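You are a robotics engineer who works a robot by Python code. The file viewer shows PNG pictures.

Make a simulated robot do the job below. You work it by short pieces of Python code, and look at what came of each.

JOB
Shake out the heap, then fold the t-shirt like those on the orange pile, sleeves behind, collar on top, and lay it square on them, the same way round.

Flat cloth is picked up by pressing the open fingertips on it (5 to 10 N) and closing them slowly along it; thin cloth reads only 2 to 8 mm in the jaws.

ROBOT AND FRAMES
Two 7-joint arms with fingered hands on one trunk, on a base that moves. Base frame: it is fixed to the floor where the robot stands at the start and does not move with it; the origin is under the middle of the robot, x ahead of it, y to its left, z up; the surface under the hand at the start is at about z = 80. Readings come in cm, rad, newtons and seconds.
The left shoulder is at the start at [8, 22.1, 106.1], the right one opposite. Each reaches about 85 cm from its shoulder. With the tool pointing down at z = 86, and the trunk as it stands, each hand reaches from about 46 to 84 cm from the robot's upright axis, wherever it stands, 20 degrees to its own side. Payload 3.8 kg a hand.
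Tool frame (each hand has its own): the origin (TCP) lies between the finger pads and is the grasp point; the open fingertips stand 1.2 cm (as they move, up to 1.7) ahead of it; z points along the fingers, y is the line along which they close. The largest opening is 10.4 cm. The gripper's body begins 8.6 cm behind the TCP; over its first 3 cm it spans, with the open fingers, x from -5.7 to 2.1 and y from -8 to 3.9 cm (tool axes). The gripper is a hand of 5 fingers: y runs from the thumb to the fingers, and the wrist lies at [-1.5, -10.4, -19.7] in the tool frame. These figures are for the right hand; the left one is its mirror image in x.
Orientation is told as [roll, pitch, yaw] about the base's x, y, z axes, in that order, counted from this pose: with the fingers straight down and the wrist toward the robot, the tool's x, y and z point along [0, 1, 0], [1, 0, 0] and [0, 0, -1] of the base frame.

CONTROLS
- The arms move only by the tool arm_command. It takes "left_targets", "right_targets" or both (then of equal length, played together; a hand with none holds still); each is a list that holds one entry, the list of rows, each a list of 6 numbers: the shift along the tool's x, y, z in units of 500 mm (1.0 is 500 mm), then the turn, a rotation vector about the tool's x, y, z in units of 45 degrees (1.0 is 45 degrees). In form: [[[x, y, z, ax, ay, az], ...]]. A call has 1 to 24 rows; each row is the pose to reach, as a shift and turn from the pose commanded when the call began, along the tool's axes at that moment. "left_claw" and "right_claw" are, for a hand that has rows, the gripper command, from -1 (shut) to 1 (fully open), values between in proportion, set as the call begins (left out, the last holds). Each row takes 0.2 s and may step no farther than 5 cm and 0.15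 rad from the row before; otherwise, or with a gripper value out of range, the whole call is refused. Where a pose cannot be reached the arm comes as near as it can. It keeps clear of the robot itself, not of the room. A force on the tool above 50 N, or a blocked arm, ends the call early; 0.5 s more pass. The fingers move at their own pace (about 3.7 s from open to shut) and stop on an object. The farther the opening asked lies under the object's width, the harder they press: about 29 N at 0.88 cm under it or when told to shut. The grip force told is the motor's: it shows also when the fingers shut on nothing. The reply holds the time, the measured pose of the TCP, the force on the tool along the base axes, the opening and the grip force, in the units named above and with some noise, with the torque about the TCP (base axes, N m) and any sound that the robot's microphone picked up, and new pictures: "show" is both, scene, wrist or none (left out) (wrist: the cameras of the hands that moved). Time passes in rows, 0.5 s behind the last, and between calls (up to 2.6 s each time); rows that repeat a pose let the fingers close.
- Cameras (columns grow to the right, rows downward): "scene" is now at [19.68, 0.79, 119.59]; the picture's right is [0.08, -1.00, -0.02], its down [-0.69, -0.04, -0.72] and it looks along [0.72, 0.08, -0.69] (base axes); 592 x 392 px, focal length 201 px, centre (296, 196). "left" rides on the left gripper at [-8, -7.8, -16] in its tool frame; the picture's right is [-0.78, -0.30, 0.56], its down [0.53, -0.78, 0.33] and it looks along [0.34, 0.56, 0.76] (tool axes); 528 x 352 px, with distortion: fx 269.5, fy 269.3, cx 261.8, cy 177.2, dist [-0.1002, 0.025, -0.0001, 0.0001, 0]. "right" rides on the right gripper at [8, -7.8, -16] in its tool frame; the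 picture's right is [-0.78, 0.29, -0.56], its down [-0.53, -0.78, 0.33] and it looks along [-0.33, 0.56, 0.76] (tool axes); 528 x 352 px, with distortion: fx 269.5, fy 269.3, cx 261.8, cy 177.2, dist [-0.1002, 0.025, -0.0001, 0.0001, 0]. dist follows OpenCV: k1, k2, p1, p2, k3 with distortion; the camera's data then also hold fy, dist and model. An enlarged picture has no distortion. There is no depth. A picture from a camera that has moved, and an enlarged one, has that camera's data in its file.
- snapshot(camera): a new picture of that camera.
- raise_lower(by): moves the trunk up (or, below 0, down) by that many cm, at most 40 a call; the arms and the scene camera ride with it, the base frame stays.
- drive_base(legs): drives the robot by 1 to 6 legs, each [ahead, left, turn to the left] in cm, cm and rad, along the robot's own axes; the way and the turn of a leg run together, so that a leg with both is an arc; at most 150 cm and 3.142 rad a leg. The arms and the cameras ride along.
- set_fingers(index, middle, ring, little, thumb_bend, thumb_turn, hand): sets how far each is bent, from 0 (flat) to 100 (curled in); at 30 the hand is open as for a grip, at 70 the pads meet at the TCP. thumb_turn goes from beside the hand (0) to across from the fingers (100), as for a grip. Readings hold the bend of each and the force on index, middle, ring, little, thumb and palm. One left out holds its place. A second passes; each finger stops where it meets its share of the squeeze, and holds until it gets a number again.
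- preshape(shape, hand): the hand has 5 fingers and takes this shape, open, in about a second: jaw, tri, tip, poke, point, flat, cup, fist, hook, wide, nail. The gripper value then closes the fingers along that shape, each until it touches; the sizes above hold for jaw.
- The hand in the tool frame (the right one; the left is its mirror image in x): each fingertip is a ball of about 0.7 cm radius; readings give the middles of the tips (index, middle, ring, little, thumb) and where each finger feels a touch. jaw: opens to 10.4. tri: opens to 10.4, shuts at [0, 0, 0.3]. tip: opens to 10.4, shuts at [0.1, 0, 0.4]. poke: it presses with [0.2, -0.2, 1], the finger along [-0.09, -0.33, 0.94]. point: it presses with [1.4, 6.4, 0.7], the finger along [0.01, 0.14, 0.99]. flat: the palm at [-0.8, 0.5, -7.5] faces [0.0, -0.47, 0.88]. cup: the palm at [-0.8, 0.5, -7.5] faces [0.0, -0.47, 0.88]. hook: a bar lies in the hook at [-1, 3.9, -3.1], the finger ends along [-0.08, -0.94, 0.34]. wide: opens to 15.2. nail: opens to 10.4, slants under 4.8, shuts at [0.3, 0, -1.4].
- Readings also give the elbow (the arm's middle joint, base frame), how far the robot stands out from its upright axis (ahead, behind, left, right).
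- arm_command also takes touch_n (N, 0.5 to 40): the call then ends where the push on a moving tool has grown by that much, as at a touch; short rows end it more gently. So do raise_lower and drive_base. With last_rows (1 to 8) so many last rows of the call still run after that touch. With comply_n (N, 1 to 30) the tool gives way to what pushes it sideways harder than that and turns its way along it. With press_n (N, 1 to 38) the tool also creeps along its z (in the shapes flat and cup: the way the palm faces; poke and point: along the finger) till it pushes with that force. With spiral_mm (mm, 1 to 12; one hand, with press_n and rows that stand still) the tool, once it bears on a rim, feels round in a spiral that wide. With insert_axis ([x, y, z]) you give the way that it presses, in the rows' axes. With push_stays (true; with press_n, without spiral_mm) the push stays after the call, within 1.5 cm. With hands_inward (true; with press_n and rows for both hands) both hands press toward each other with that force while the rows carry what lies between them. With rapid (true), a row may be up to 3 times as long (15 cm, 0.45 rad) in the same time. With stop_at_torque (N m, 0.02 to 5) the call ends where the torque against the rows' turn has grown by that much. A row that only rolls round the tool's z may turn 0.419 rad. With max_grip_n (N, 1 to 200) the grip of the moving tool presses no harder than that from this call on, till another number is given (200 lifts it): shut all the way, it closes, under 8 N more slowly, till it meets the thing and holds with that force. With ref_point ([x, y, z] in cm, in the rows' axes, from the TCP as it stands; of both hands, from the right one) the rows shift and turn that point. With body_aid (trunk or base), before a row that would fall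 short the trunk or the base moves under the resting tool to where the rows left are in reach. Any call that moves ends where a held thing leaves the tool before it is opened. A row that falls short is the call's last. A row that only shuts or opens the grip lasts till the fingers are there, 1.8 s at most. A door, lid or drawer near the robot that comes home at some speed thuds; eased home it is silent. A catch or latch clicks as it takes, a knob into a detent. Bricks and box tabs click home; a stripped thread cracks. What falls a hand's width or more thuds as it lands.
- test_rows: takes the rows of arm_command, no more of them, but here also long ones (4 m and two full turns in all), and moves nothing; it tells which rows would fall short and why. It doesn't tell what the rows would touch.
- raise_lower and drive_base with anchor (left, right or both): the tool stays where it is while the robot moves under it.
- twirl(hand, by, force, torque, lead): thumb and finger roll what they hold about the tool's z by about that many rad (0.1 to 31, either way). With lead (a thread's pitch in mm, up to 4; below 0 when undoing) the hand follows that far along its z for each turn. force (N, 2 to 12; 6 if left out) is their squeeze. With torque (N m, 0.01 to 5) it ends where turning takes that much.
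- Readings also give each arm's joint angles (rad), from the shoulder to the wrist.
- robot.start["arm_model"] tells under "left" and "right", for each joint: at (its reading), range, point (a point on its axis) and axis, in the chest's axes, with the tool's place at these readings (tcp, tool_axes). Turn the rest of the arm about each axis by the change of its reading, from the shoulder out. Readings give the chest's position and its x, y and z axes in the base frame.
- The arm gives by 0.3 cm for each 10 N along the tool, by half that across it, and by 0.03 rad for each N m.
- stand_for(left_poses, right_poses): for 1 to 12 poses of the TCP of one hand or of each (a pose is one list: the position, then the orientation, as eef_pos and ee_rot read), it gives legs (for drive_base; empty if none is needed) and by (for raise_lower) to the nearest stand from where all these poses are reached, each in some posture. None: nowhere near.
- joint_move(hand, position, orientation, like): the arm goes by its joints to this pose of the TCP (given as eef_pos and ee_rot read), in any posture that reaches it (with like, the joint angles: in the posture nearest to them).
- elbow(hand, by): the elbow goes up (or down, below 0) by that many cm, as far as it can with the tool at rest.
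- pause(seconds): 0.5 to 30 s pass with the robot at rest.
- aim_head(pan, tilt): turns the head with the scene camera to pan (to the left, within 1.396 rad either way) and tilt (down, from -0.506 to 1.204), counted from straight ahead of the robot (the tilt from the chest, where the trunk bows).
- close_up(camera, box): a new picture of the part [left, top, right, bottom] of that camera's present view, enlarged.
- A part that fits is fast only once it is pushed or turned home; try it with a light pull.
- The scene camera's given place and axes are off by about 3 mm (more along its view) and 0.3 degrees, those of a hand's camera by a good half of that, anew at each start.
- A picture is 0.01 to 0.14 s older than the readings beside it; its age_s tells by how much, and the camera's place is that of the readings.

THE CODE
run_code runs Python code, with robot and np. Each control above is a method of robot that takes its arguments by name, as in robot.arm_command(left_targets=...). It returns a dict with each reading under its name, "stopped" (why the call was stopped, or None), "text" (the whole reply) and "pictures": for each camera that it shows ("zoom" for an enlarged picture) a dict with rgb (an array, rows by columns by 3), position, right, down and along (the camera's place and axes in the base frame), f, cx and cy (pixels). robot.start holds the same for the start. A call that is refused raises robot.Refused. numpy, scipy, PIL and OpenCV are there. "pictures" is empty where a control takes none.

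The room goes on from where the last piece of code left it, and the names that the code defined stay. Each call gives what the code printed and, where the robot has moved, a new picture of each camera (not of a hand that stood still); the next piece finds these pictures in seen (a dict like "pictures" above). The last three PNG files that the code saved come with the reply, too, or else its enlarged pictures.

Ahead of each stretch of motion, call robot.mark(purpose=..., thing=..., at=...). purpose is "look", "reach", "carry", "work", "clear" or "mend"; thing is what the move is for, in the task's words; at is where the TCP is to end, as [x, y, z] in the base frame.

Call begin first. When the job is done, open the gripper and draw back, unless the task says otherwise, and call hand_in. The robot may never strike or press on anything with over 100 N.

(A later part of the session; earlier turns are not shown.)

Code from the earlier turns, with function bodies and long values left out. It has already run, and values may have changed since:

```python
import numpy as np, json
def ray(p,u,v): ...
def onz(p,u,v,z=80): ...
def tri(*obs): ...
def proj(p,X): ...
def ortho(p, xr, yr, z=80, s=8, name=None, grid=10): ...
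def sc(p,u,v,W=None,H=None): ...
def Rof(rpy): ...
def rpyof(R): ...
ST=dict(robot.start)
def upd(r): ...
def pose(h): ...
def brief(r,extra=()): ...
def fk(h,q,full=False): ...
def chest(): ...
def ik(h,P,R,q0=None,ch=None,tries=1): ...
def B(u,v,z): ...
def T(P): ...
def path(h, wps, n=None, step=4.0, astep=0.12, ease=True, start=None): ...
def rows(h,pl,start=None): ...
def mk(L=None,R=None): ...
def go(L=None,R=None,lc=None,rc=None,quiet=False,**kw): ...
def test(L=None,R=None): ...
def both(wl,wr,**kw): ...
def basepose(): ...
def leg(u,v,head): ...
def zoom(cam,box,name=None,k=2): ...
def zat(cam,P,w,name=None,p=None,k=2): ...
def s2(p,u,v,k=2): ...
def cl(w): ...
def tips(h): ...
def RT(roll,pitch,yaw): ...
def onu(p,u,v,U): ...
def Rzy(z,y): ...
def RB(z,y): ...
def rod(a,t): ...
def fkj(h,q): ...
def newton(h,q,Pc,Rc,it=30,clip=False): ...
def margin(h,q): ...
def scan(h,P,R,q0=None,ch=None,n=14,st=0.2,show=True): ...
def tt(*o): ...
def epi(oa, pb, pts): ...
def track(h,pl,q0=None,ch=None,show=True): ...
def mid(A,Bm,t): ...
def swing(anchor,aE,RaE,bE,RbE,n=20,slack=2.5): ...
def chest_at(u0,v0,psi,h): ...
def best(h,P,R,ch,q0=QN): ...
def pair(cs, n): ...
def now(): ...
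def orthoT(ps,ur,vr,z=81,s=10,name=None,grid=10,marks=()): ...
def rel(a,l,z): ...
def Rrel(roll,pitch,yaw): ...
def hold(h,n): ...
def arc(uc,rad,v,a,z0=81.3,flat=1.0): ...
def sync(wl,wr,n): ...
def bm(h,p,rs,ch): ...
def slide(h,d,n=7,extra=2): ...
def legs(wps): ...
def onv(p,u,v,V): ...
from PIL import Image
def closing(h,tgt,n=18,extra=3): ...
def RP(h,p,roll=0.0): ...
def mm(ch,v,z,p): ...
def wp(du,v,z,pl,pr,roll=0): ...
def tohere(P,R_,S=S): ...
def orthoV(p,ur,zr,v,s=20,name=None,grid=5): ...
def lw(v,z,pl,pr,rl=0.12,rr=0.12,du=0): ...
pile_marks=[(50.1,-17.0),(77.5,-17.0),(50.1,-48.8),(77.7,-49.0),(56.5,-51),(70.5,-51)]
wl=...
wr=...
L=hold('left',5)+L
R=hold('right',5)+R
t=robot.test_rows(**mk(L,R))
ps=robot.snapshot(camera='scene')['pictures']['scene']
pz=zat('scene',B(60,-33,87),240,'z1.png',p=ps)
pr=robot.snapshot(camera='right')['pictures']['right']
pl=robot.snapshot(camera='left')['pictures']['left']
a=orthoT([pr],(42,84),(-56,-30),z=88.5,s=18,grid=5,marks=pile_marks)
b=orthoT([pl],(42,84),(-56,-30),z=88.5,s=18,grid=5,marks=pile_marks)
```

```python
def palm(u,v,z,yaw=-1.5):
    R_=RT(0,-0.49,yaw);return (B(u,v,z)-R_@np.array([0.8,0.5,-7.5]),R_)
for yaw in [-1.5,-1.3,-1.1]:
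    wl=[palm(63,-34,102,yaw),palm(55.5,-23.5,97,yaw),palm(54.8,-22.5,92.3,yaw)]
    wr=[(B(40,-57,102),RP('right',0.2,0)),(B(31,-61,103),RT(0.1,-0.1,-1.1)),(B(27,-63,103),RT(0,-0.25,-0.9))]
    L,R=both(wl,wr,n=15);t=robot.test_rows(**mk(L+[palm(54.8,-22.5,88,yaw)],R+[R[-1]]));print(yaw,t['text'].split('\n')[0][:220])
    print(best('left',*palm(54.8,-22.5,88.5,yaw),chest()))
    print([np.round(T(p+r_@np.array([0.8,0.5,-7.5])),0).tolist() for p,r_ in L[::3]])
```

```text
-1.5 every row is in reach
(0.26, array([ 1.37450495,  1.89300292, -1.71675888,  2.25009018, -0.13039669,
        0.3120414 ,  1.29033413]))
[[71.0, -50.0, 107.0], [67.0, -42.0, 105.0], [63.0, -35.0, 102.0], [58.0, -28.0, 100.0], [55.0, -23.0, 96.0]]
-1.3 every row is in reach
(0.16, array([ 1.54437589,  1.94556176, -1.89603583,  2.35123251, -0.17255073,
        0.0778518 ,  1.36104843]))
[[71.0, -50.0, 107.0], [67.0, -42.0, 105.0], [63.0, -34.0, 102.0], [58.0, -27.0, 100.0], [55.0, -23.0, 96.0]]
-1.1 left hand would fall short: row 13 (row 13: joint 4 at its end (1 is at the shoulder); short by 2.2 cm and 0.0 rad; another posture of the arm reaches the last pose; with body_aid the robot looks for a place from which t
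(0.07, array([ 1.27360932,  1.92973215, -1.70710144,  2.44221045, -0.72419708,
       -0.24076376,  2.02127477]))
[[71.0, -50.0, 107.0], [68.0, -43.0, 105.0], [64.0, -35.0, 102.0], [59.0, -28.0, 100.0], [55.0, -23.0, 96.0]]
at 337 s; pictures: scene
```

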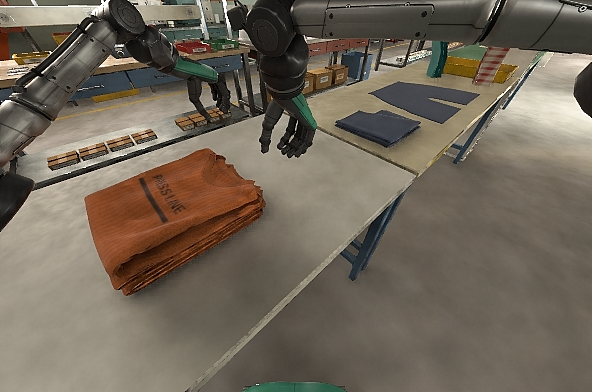

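```python
robot.mark(purpose="reach",thing="puffed near edge of the folded t-shirt",at=[float(x) for x in palm(54.8,-22.5,93.5)[0]])
r=upd(robot.preshape(shape='flat',hand='left'));brief(r)
tp=np.array([T(x) for x in tips('left')]);print(tp.round(1))
P_,R_=pose('left');tl=(np.array(tips('left'))-P_)@R_;print('tool',tl.round(1),'below palm',((tl-[0.8,0.5,-7.5])@[0,-0.47,0.88]).round(1))
wl=[palm(63,-34,102),palm(55.5,-23.5,97.5),palm(54.8,-22.5,93.5)]
L,R=both(wl,wr,n=15);t=robot.test_rows(**mk(L,R));print(t['text'].split('\n')[0][:200])
```

```text
t 338.4 stopped: None
  left [59.76, -65.64, 99.94] [0.098, -0.101, -1.771] F [0.1, -0.9, 0.0] w 9.6 gf 0.2 ff [0.0, 0.0, 0.1, 0.0, 0.1, 0.0]
  right [37.59, -62.1, 99.97] [0.288, 0.344, -1.709] F [0.0, 0.7, 0.2] w 3.42 gf 0.1 ff [0.1, 0.1, 0.0, 0.1, 0.1, 0.0]
[[ 70.6 -61.  102.7]
 [ 72.9 -61.8 102.3]
 [ 75.  -61.1 103.2]
 [ 77.  -58.6 104.1]
 [ 67.  -57.1 104.6]]
tool [[-1.2  9.2 -2. ]
 [ 1.1 10.  -1.3]
 [ 3.2  9.4 -2. ]
 [ 5.3  7.  -3. ]
 [-4.6  5.5 -4.6]] below palm [0.8 1.  0.7 0.9 0.2]
every row is in reach
at 338 s; pictures: scene, left
```

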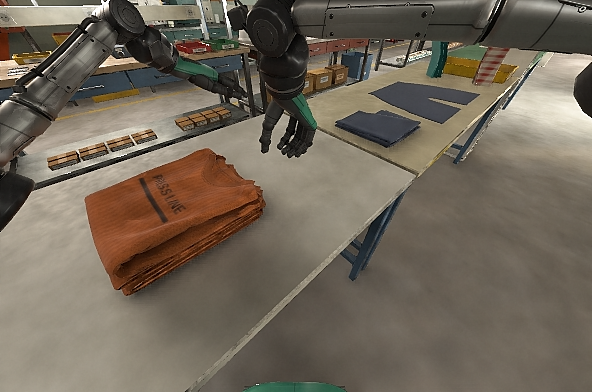

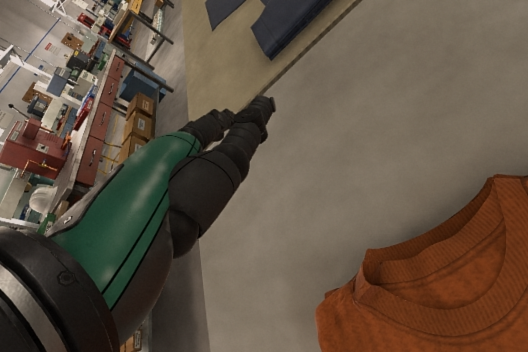

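```python
def palm(u,v,z,yaw=-1.5,pt=-0.55):
    R_=RT(0,pt,yaw);return (B(u,v,z)-R_@np.array([0.8,0.5,-7.5]),R_)
wl=[palm(63,-34,102),palm(55.5,-24,97),palm(54.5,-23,91.8)]
L,R=both(wl,wr,n=15);t=robot.test_rows(**mk(L,R));print(t['text'].split('\n')[0][:200])
def palmz():
    P_,R_=pose('left');return T(P_+R_@np.array([0.8,0.5,-7.5])).round(1)
if 'fall short' not in t['text']:
    r=go(L,R,rc=1);print(palmz(),T(np.array(ST['left_elbow'])).round(0))
    if r['stopped'] is None and T(np.array(ST['left_elbow']))[2]>92:
        robot.mark(purpose="work",thing="press the fold of the t-shirt flat",at=[float(x) for x in palm(54.5,-23,88)[0]])
        r=go(hold('left',13),None,press_n=6);print(palmz())
ps=robot.snapshot(camera='scene')['pictures']['scene']
pz=zat('scene',B(56,-28,87),260,'z1.png',p=ps)
```

```text
every row is in reach
t 342.3 stopped: None
  left [47.47, -37.04, 85.01] [0.003, -0.553, -1.712] F [-0.2, -0.8, -0.1] w 0.0 gf 0.0 ff [0.0, 0.0, 0.0, 0.0, 0.0, 0.0]
  right [13.62, -67.28, 102.99] [0.0, -0.253, -1.101] F [0.1, 0.8, -0.3] w 9.88 gf 0.0 ff [0.1, 0.0, 0.0, 0.0, 0.0, 0.0]
  | left joints allow a turn about the tool's z of: [2.967, -0.524]
  | right joints allow a turn about the tool's z of: [1.92, -4.189]
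[ 54.6 -23.   91.7] [ 38.  19. 108.]
t 345.2 stopped: None
  left [47.47, -37.2, 82.21] [0.003, -0.553, -1.712] F [-0.4, -1.3, 0.5] w 0.0 gf 0.0 ff [0.1, 0.0, 0.0, 0.0, 0.1, 0.1]
  right [13.64, -67.29, 102.95] [0.0, -0.253, -1.101] F [0.2, 0.8, -0.3] w 9.88 gf 0.0 ff [0.0, 0.0, 0.1, 0.0, 0.0, 0.1]
  | left joints allow a turn about the tool's z of: [2.967, -0.698]
[ 54.6 -23.1  88.9]
at 345 s; pictures: scene, right, left, z1.png
```

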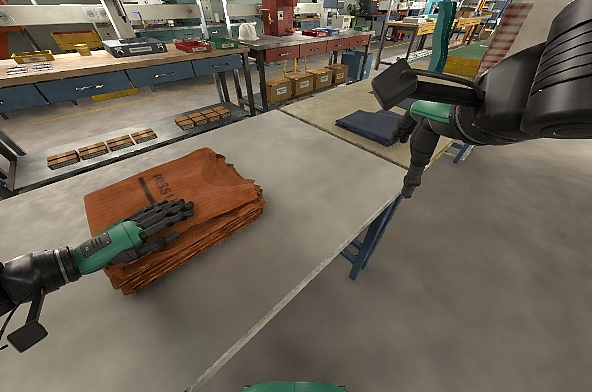

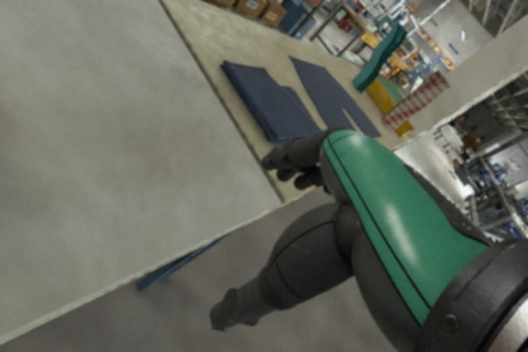

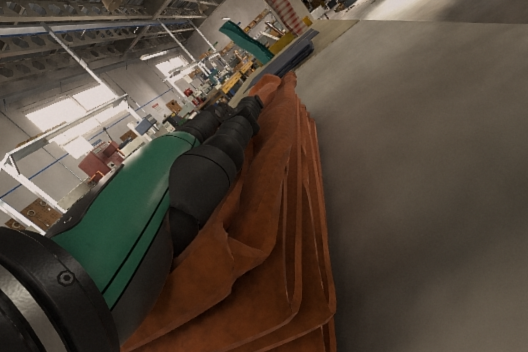

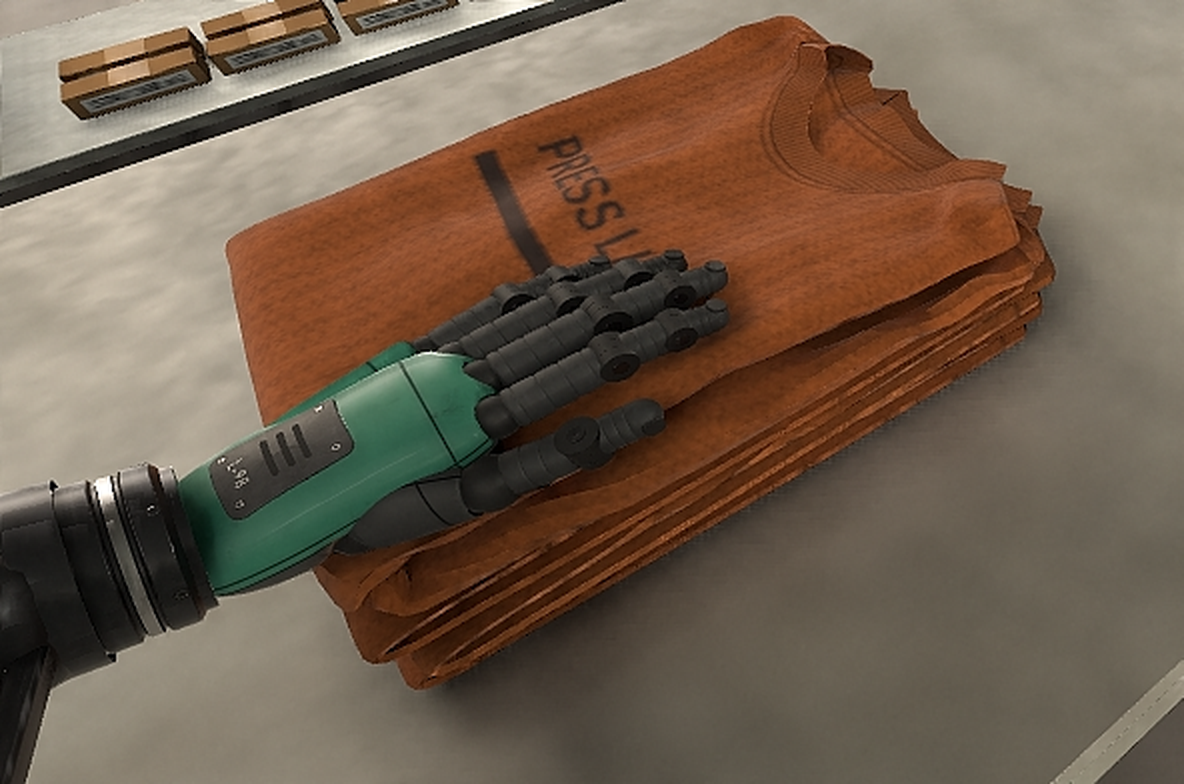

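```python
r=go(hold('left',12),None,press_n=6);print(palmz())
zp=zat('scene',B(56,-28,87),260,'z0.png')
robot.mark(purpose="clear",thing="folded t-shirt on the pile",at=[float(x) for x in palm(52,-14,106)[0]])
pz_=palmz()
L=path('left',[palm(pz_[0],pz_[1],93),palm(54,-20,100),palm(52,-14,106)],n=10);t=robot.test_rows(**mk(L,None));print(t['text'].split('\n')[0][:200])
if 'fall short' not in t['text']: r=go(L,None)
ps=robot.snapshot(camera='scene')['pictures']['scene']
pz=zat('scene',B(58,-30,87),260,'z1.png',p=ps)
orthoT([pz],(40,86),(-58,-4),z=89,s=16,name='o1.png',grid=5,marks=pile_marks)
```

```text
t 348.1 stopped: None
  left [47.37, -37.32, 81.14] [0.004, -0.546, -1.712] F [-0.9, -0.4, 5.8] w 0.0 gf 0.2 ff [0.0, 0.0, 0.0, 0.0, 0.0, 0.1]
  right [13.6, -67.27, 102.96] [0.0, -0.253, -1.101] F [0.0, 0.8, -0.3] w 9.88 gf 0.2 ff [0.0, 0.1, 0.0, 0.0, 0.1, 0.0]
  | left joints allow a turn about the tool's z of: [2.967, -0.873]
[ 54.5 -23.3  87.8]
every row is in reach
t 351.2 stopped: None
  left [46.96, -27.46, 99.14] [-0.002, -0.555, -1.709] F [-0.6, -0.7, -0.1] w 9.6 gf 0.1 ff [0.0, 0.1, 0.0, 0.0, 0.0, 0.1]
  right [13.65, -67.29, 102.96] [0.0, -0.253, -1.101] F [0.3, 0.7, -0.2] w 9.88 gf 0.0 ff [0.0, 0.0, 0.0, 0.1, 0.0, 0.0]
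  | left joints allow a turn about the tool's z of: [2.967, -0.175]
at 351 s; pictures: scene, left, z0.png, z1.png, o1.png
```

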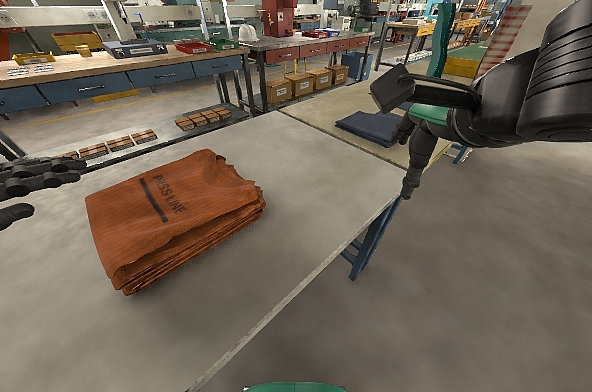

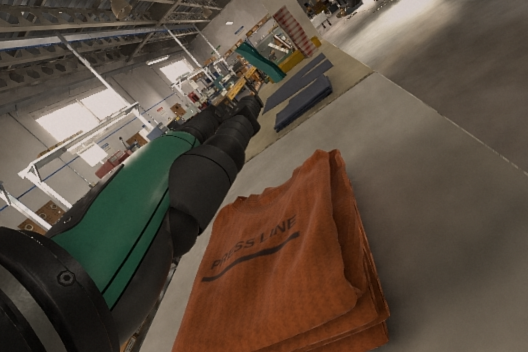

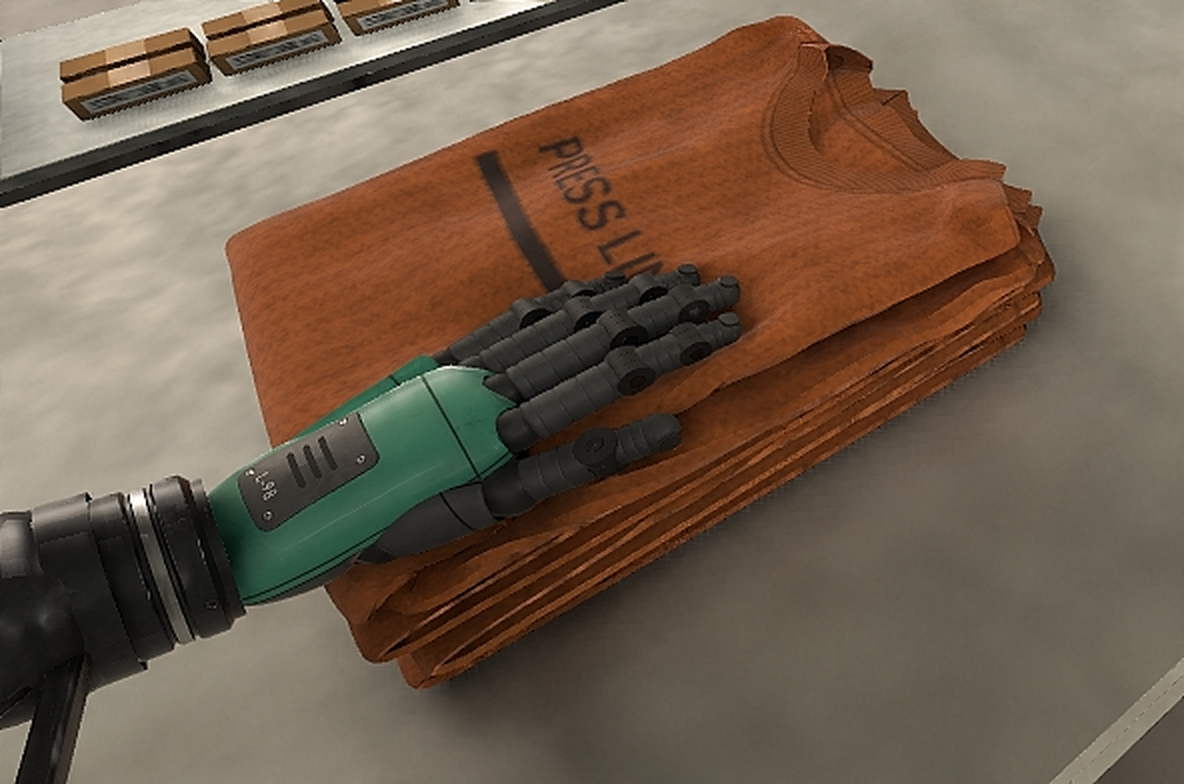

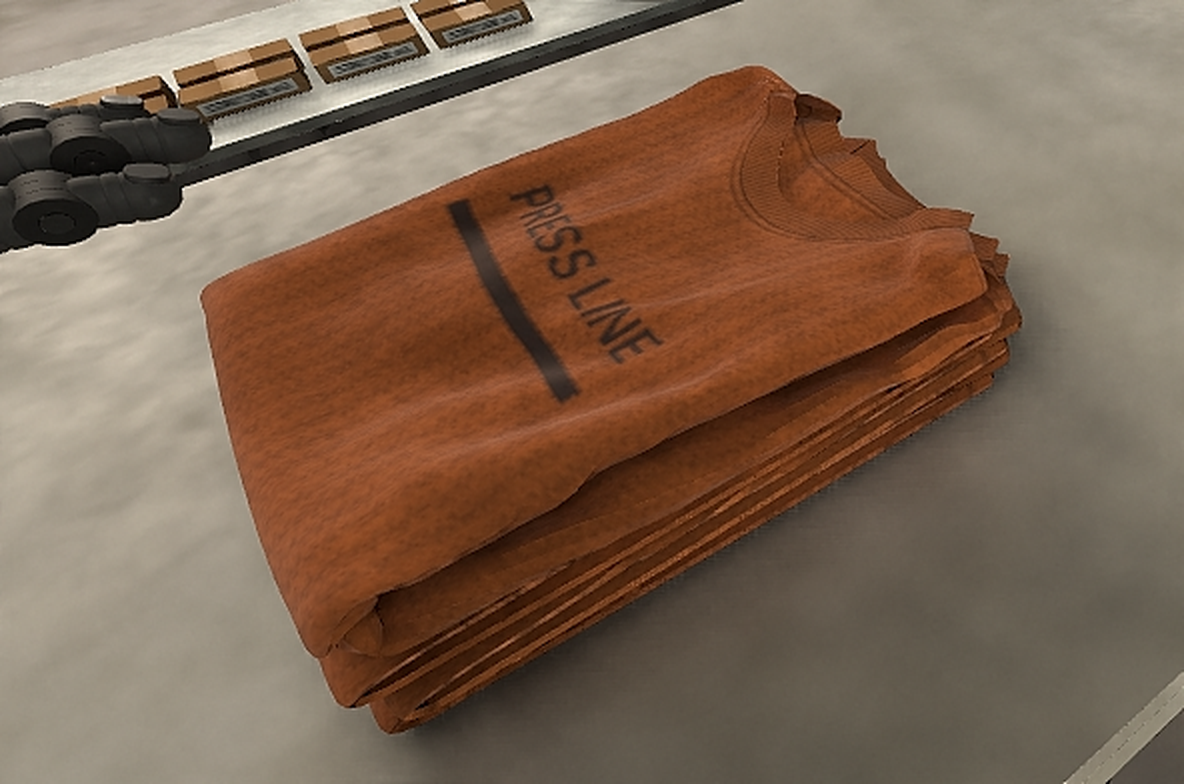

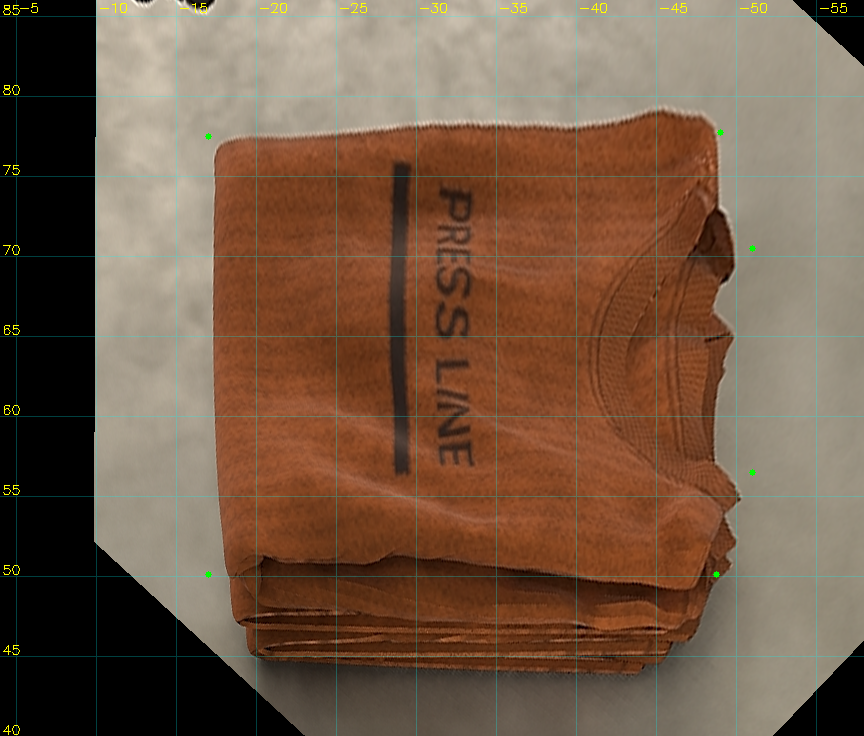

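```python
ok=False
for tgt in [(B(47,0,104),RT(0,-0.3,-1.1)),(B(50,2,104),RT(0,-0.3,-1.2)),(B(53,-2,105),RT(0,-0.4,-1.4))]:
    L=path('left',[tgt],n=8);t=robot.test_rows(**mk(L,None));print(t['text'].split('\n')[0][:160])
    if 'fall short' not in t['text']: ok=True;break
if ok:
    robot.mark(purpose="clear",thing="folded t-shirt on the pile",at=[float(x) for x in tgt[0]])
    r=go(L,None,lc=1);print(ST['left_shape'])
ps=robot.snapshot(camera='scene')['pictures']['scene']
zat('scene',B(64,-46,88),90,'z2.png',p=ps)
pz=zat('scene',B(58,-30,87),260,'z1.png',p=ps)
```

```text
left hand would fall short: row 3, 4, 5, 6, 7, 8 (row 3: joint 2 at its end (1 is at the shoulder); short by 1.9 cm and 0.052 rad; another posture of the arm re
every row is in reach
t 353.6 stopped: None
  left [49.26, -8.26, 103.95] [0.002, -0.306, -1.405] F [0.0, -1.2, -0.4] w 0.0 gf 0.0 ff [0.0, 0.0, 0.0, 0.0, 0.0, 0.0]
  right [13.64, -67.29, 102.96] [0.0, -0.253, -1.101] F [0.1, 0.5, 0.0] w 9.88 gf 0.1 ff [0.1, 0.0, 0.0, 0.1, 0.0, 0.0]
  | left joints allow a turn about the tool's z of: [2.269, -1.047]
flat
at 354 s; pictures: scene, left, z2.png, z1.png
```

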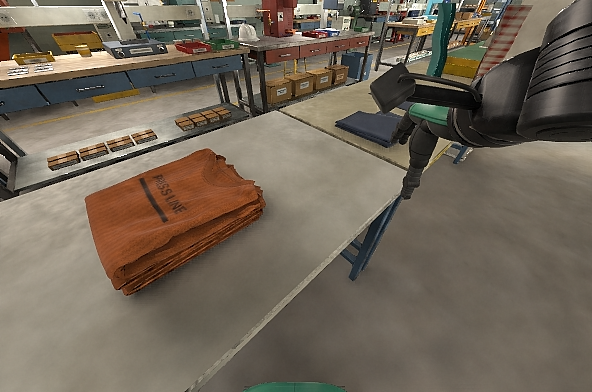

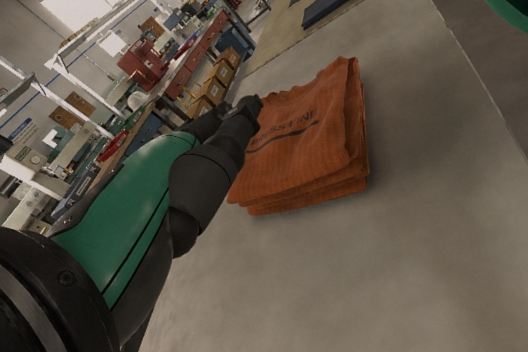

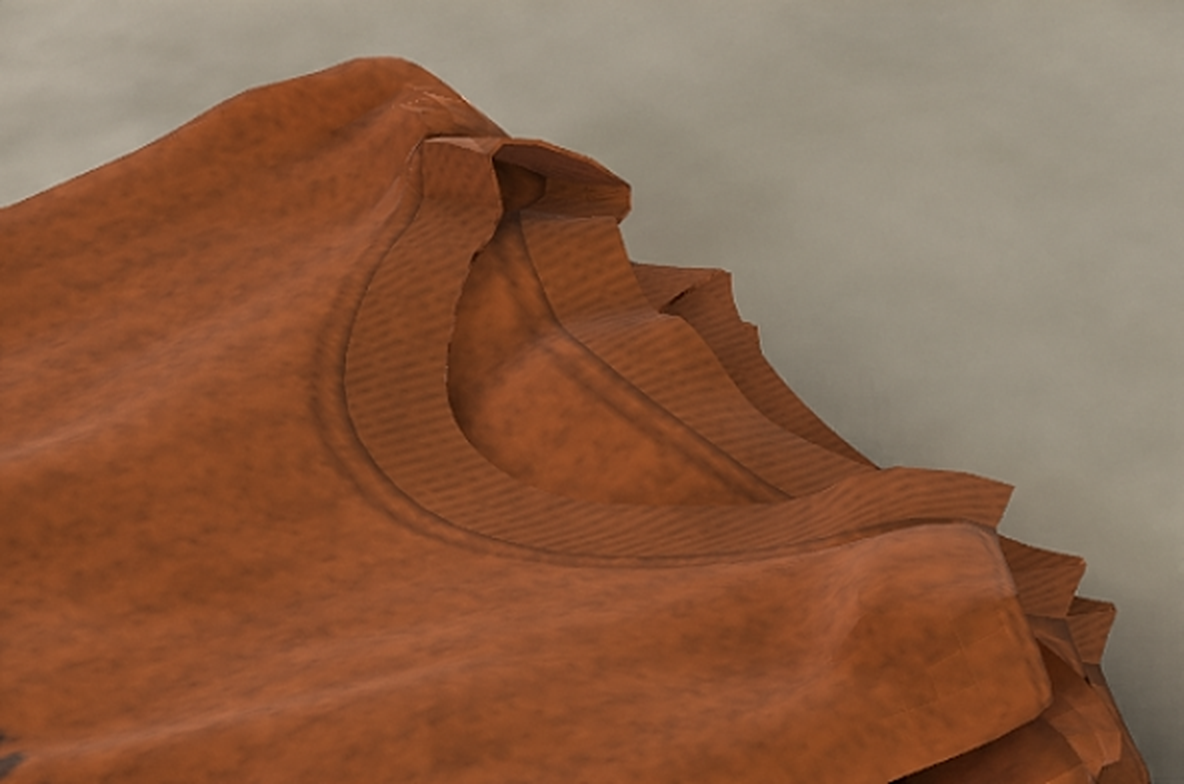

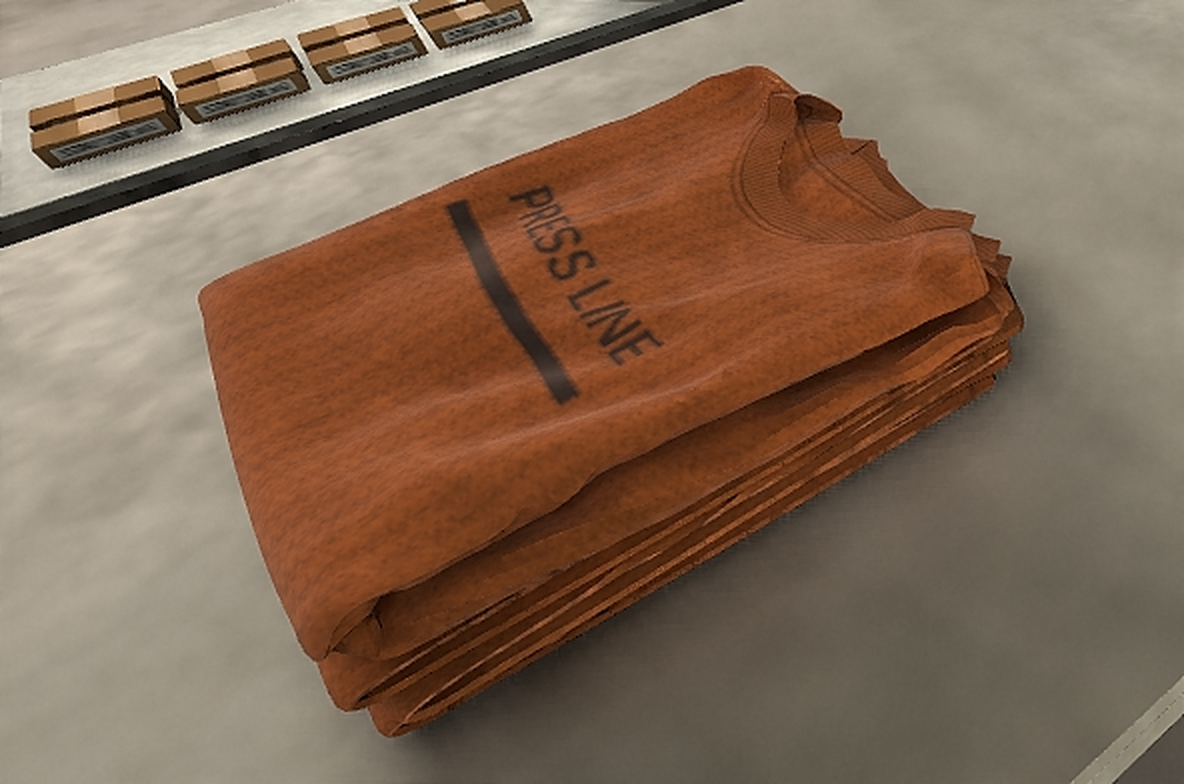

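Request:
hand_in()

```text
Handed in.
```

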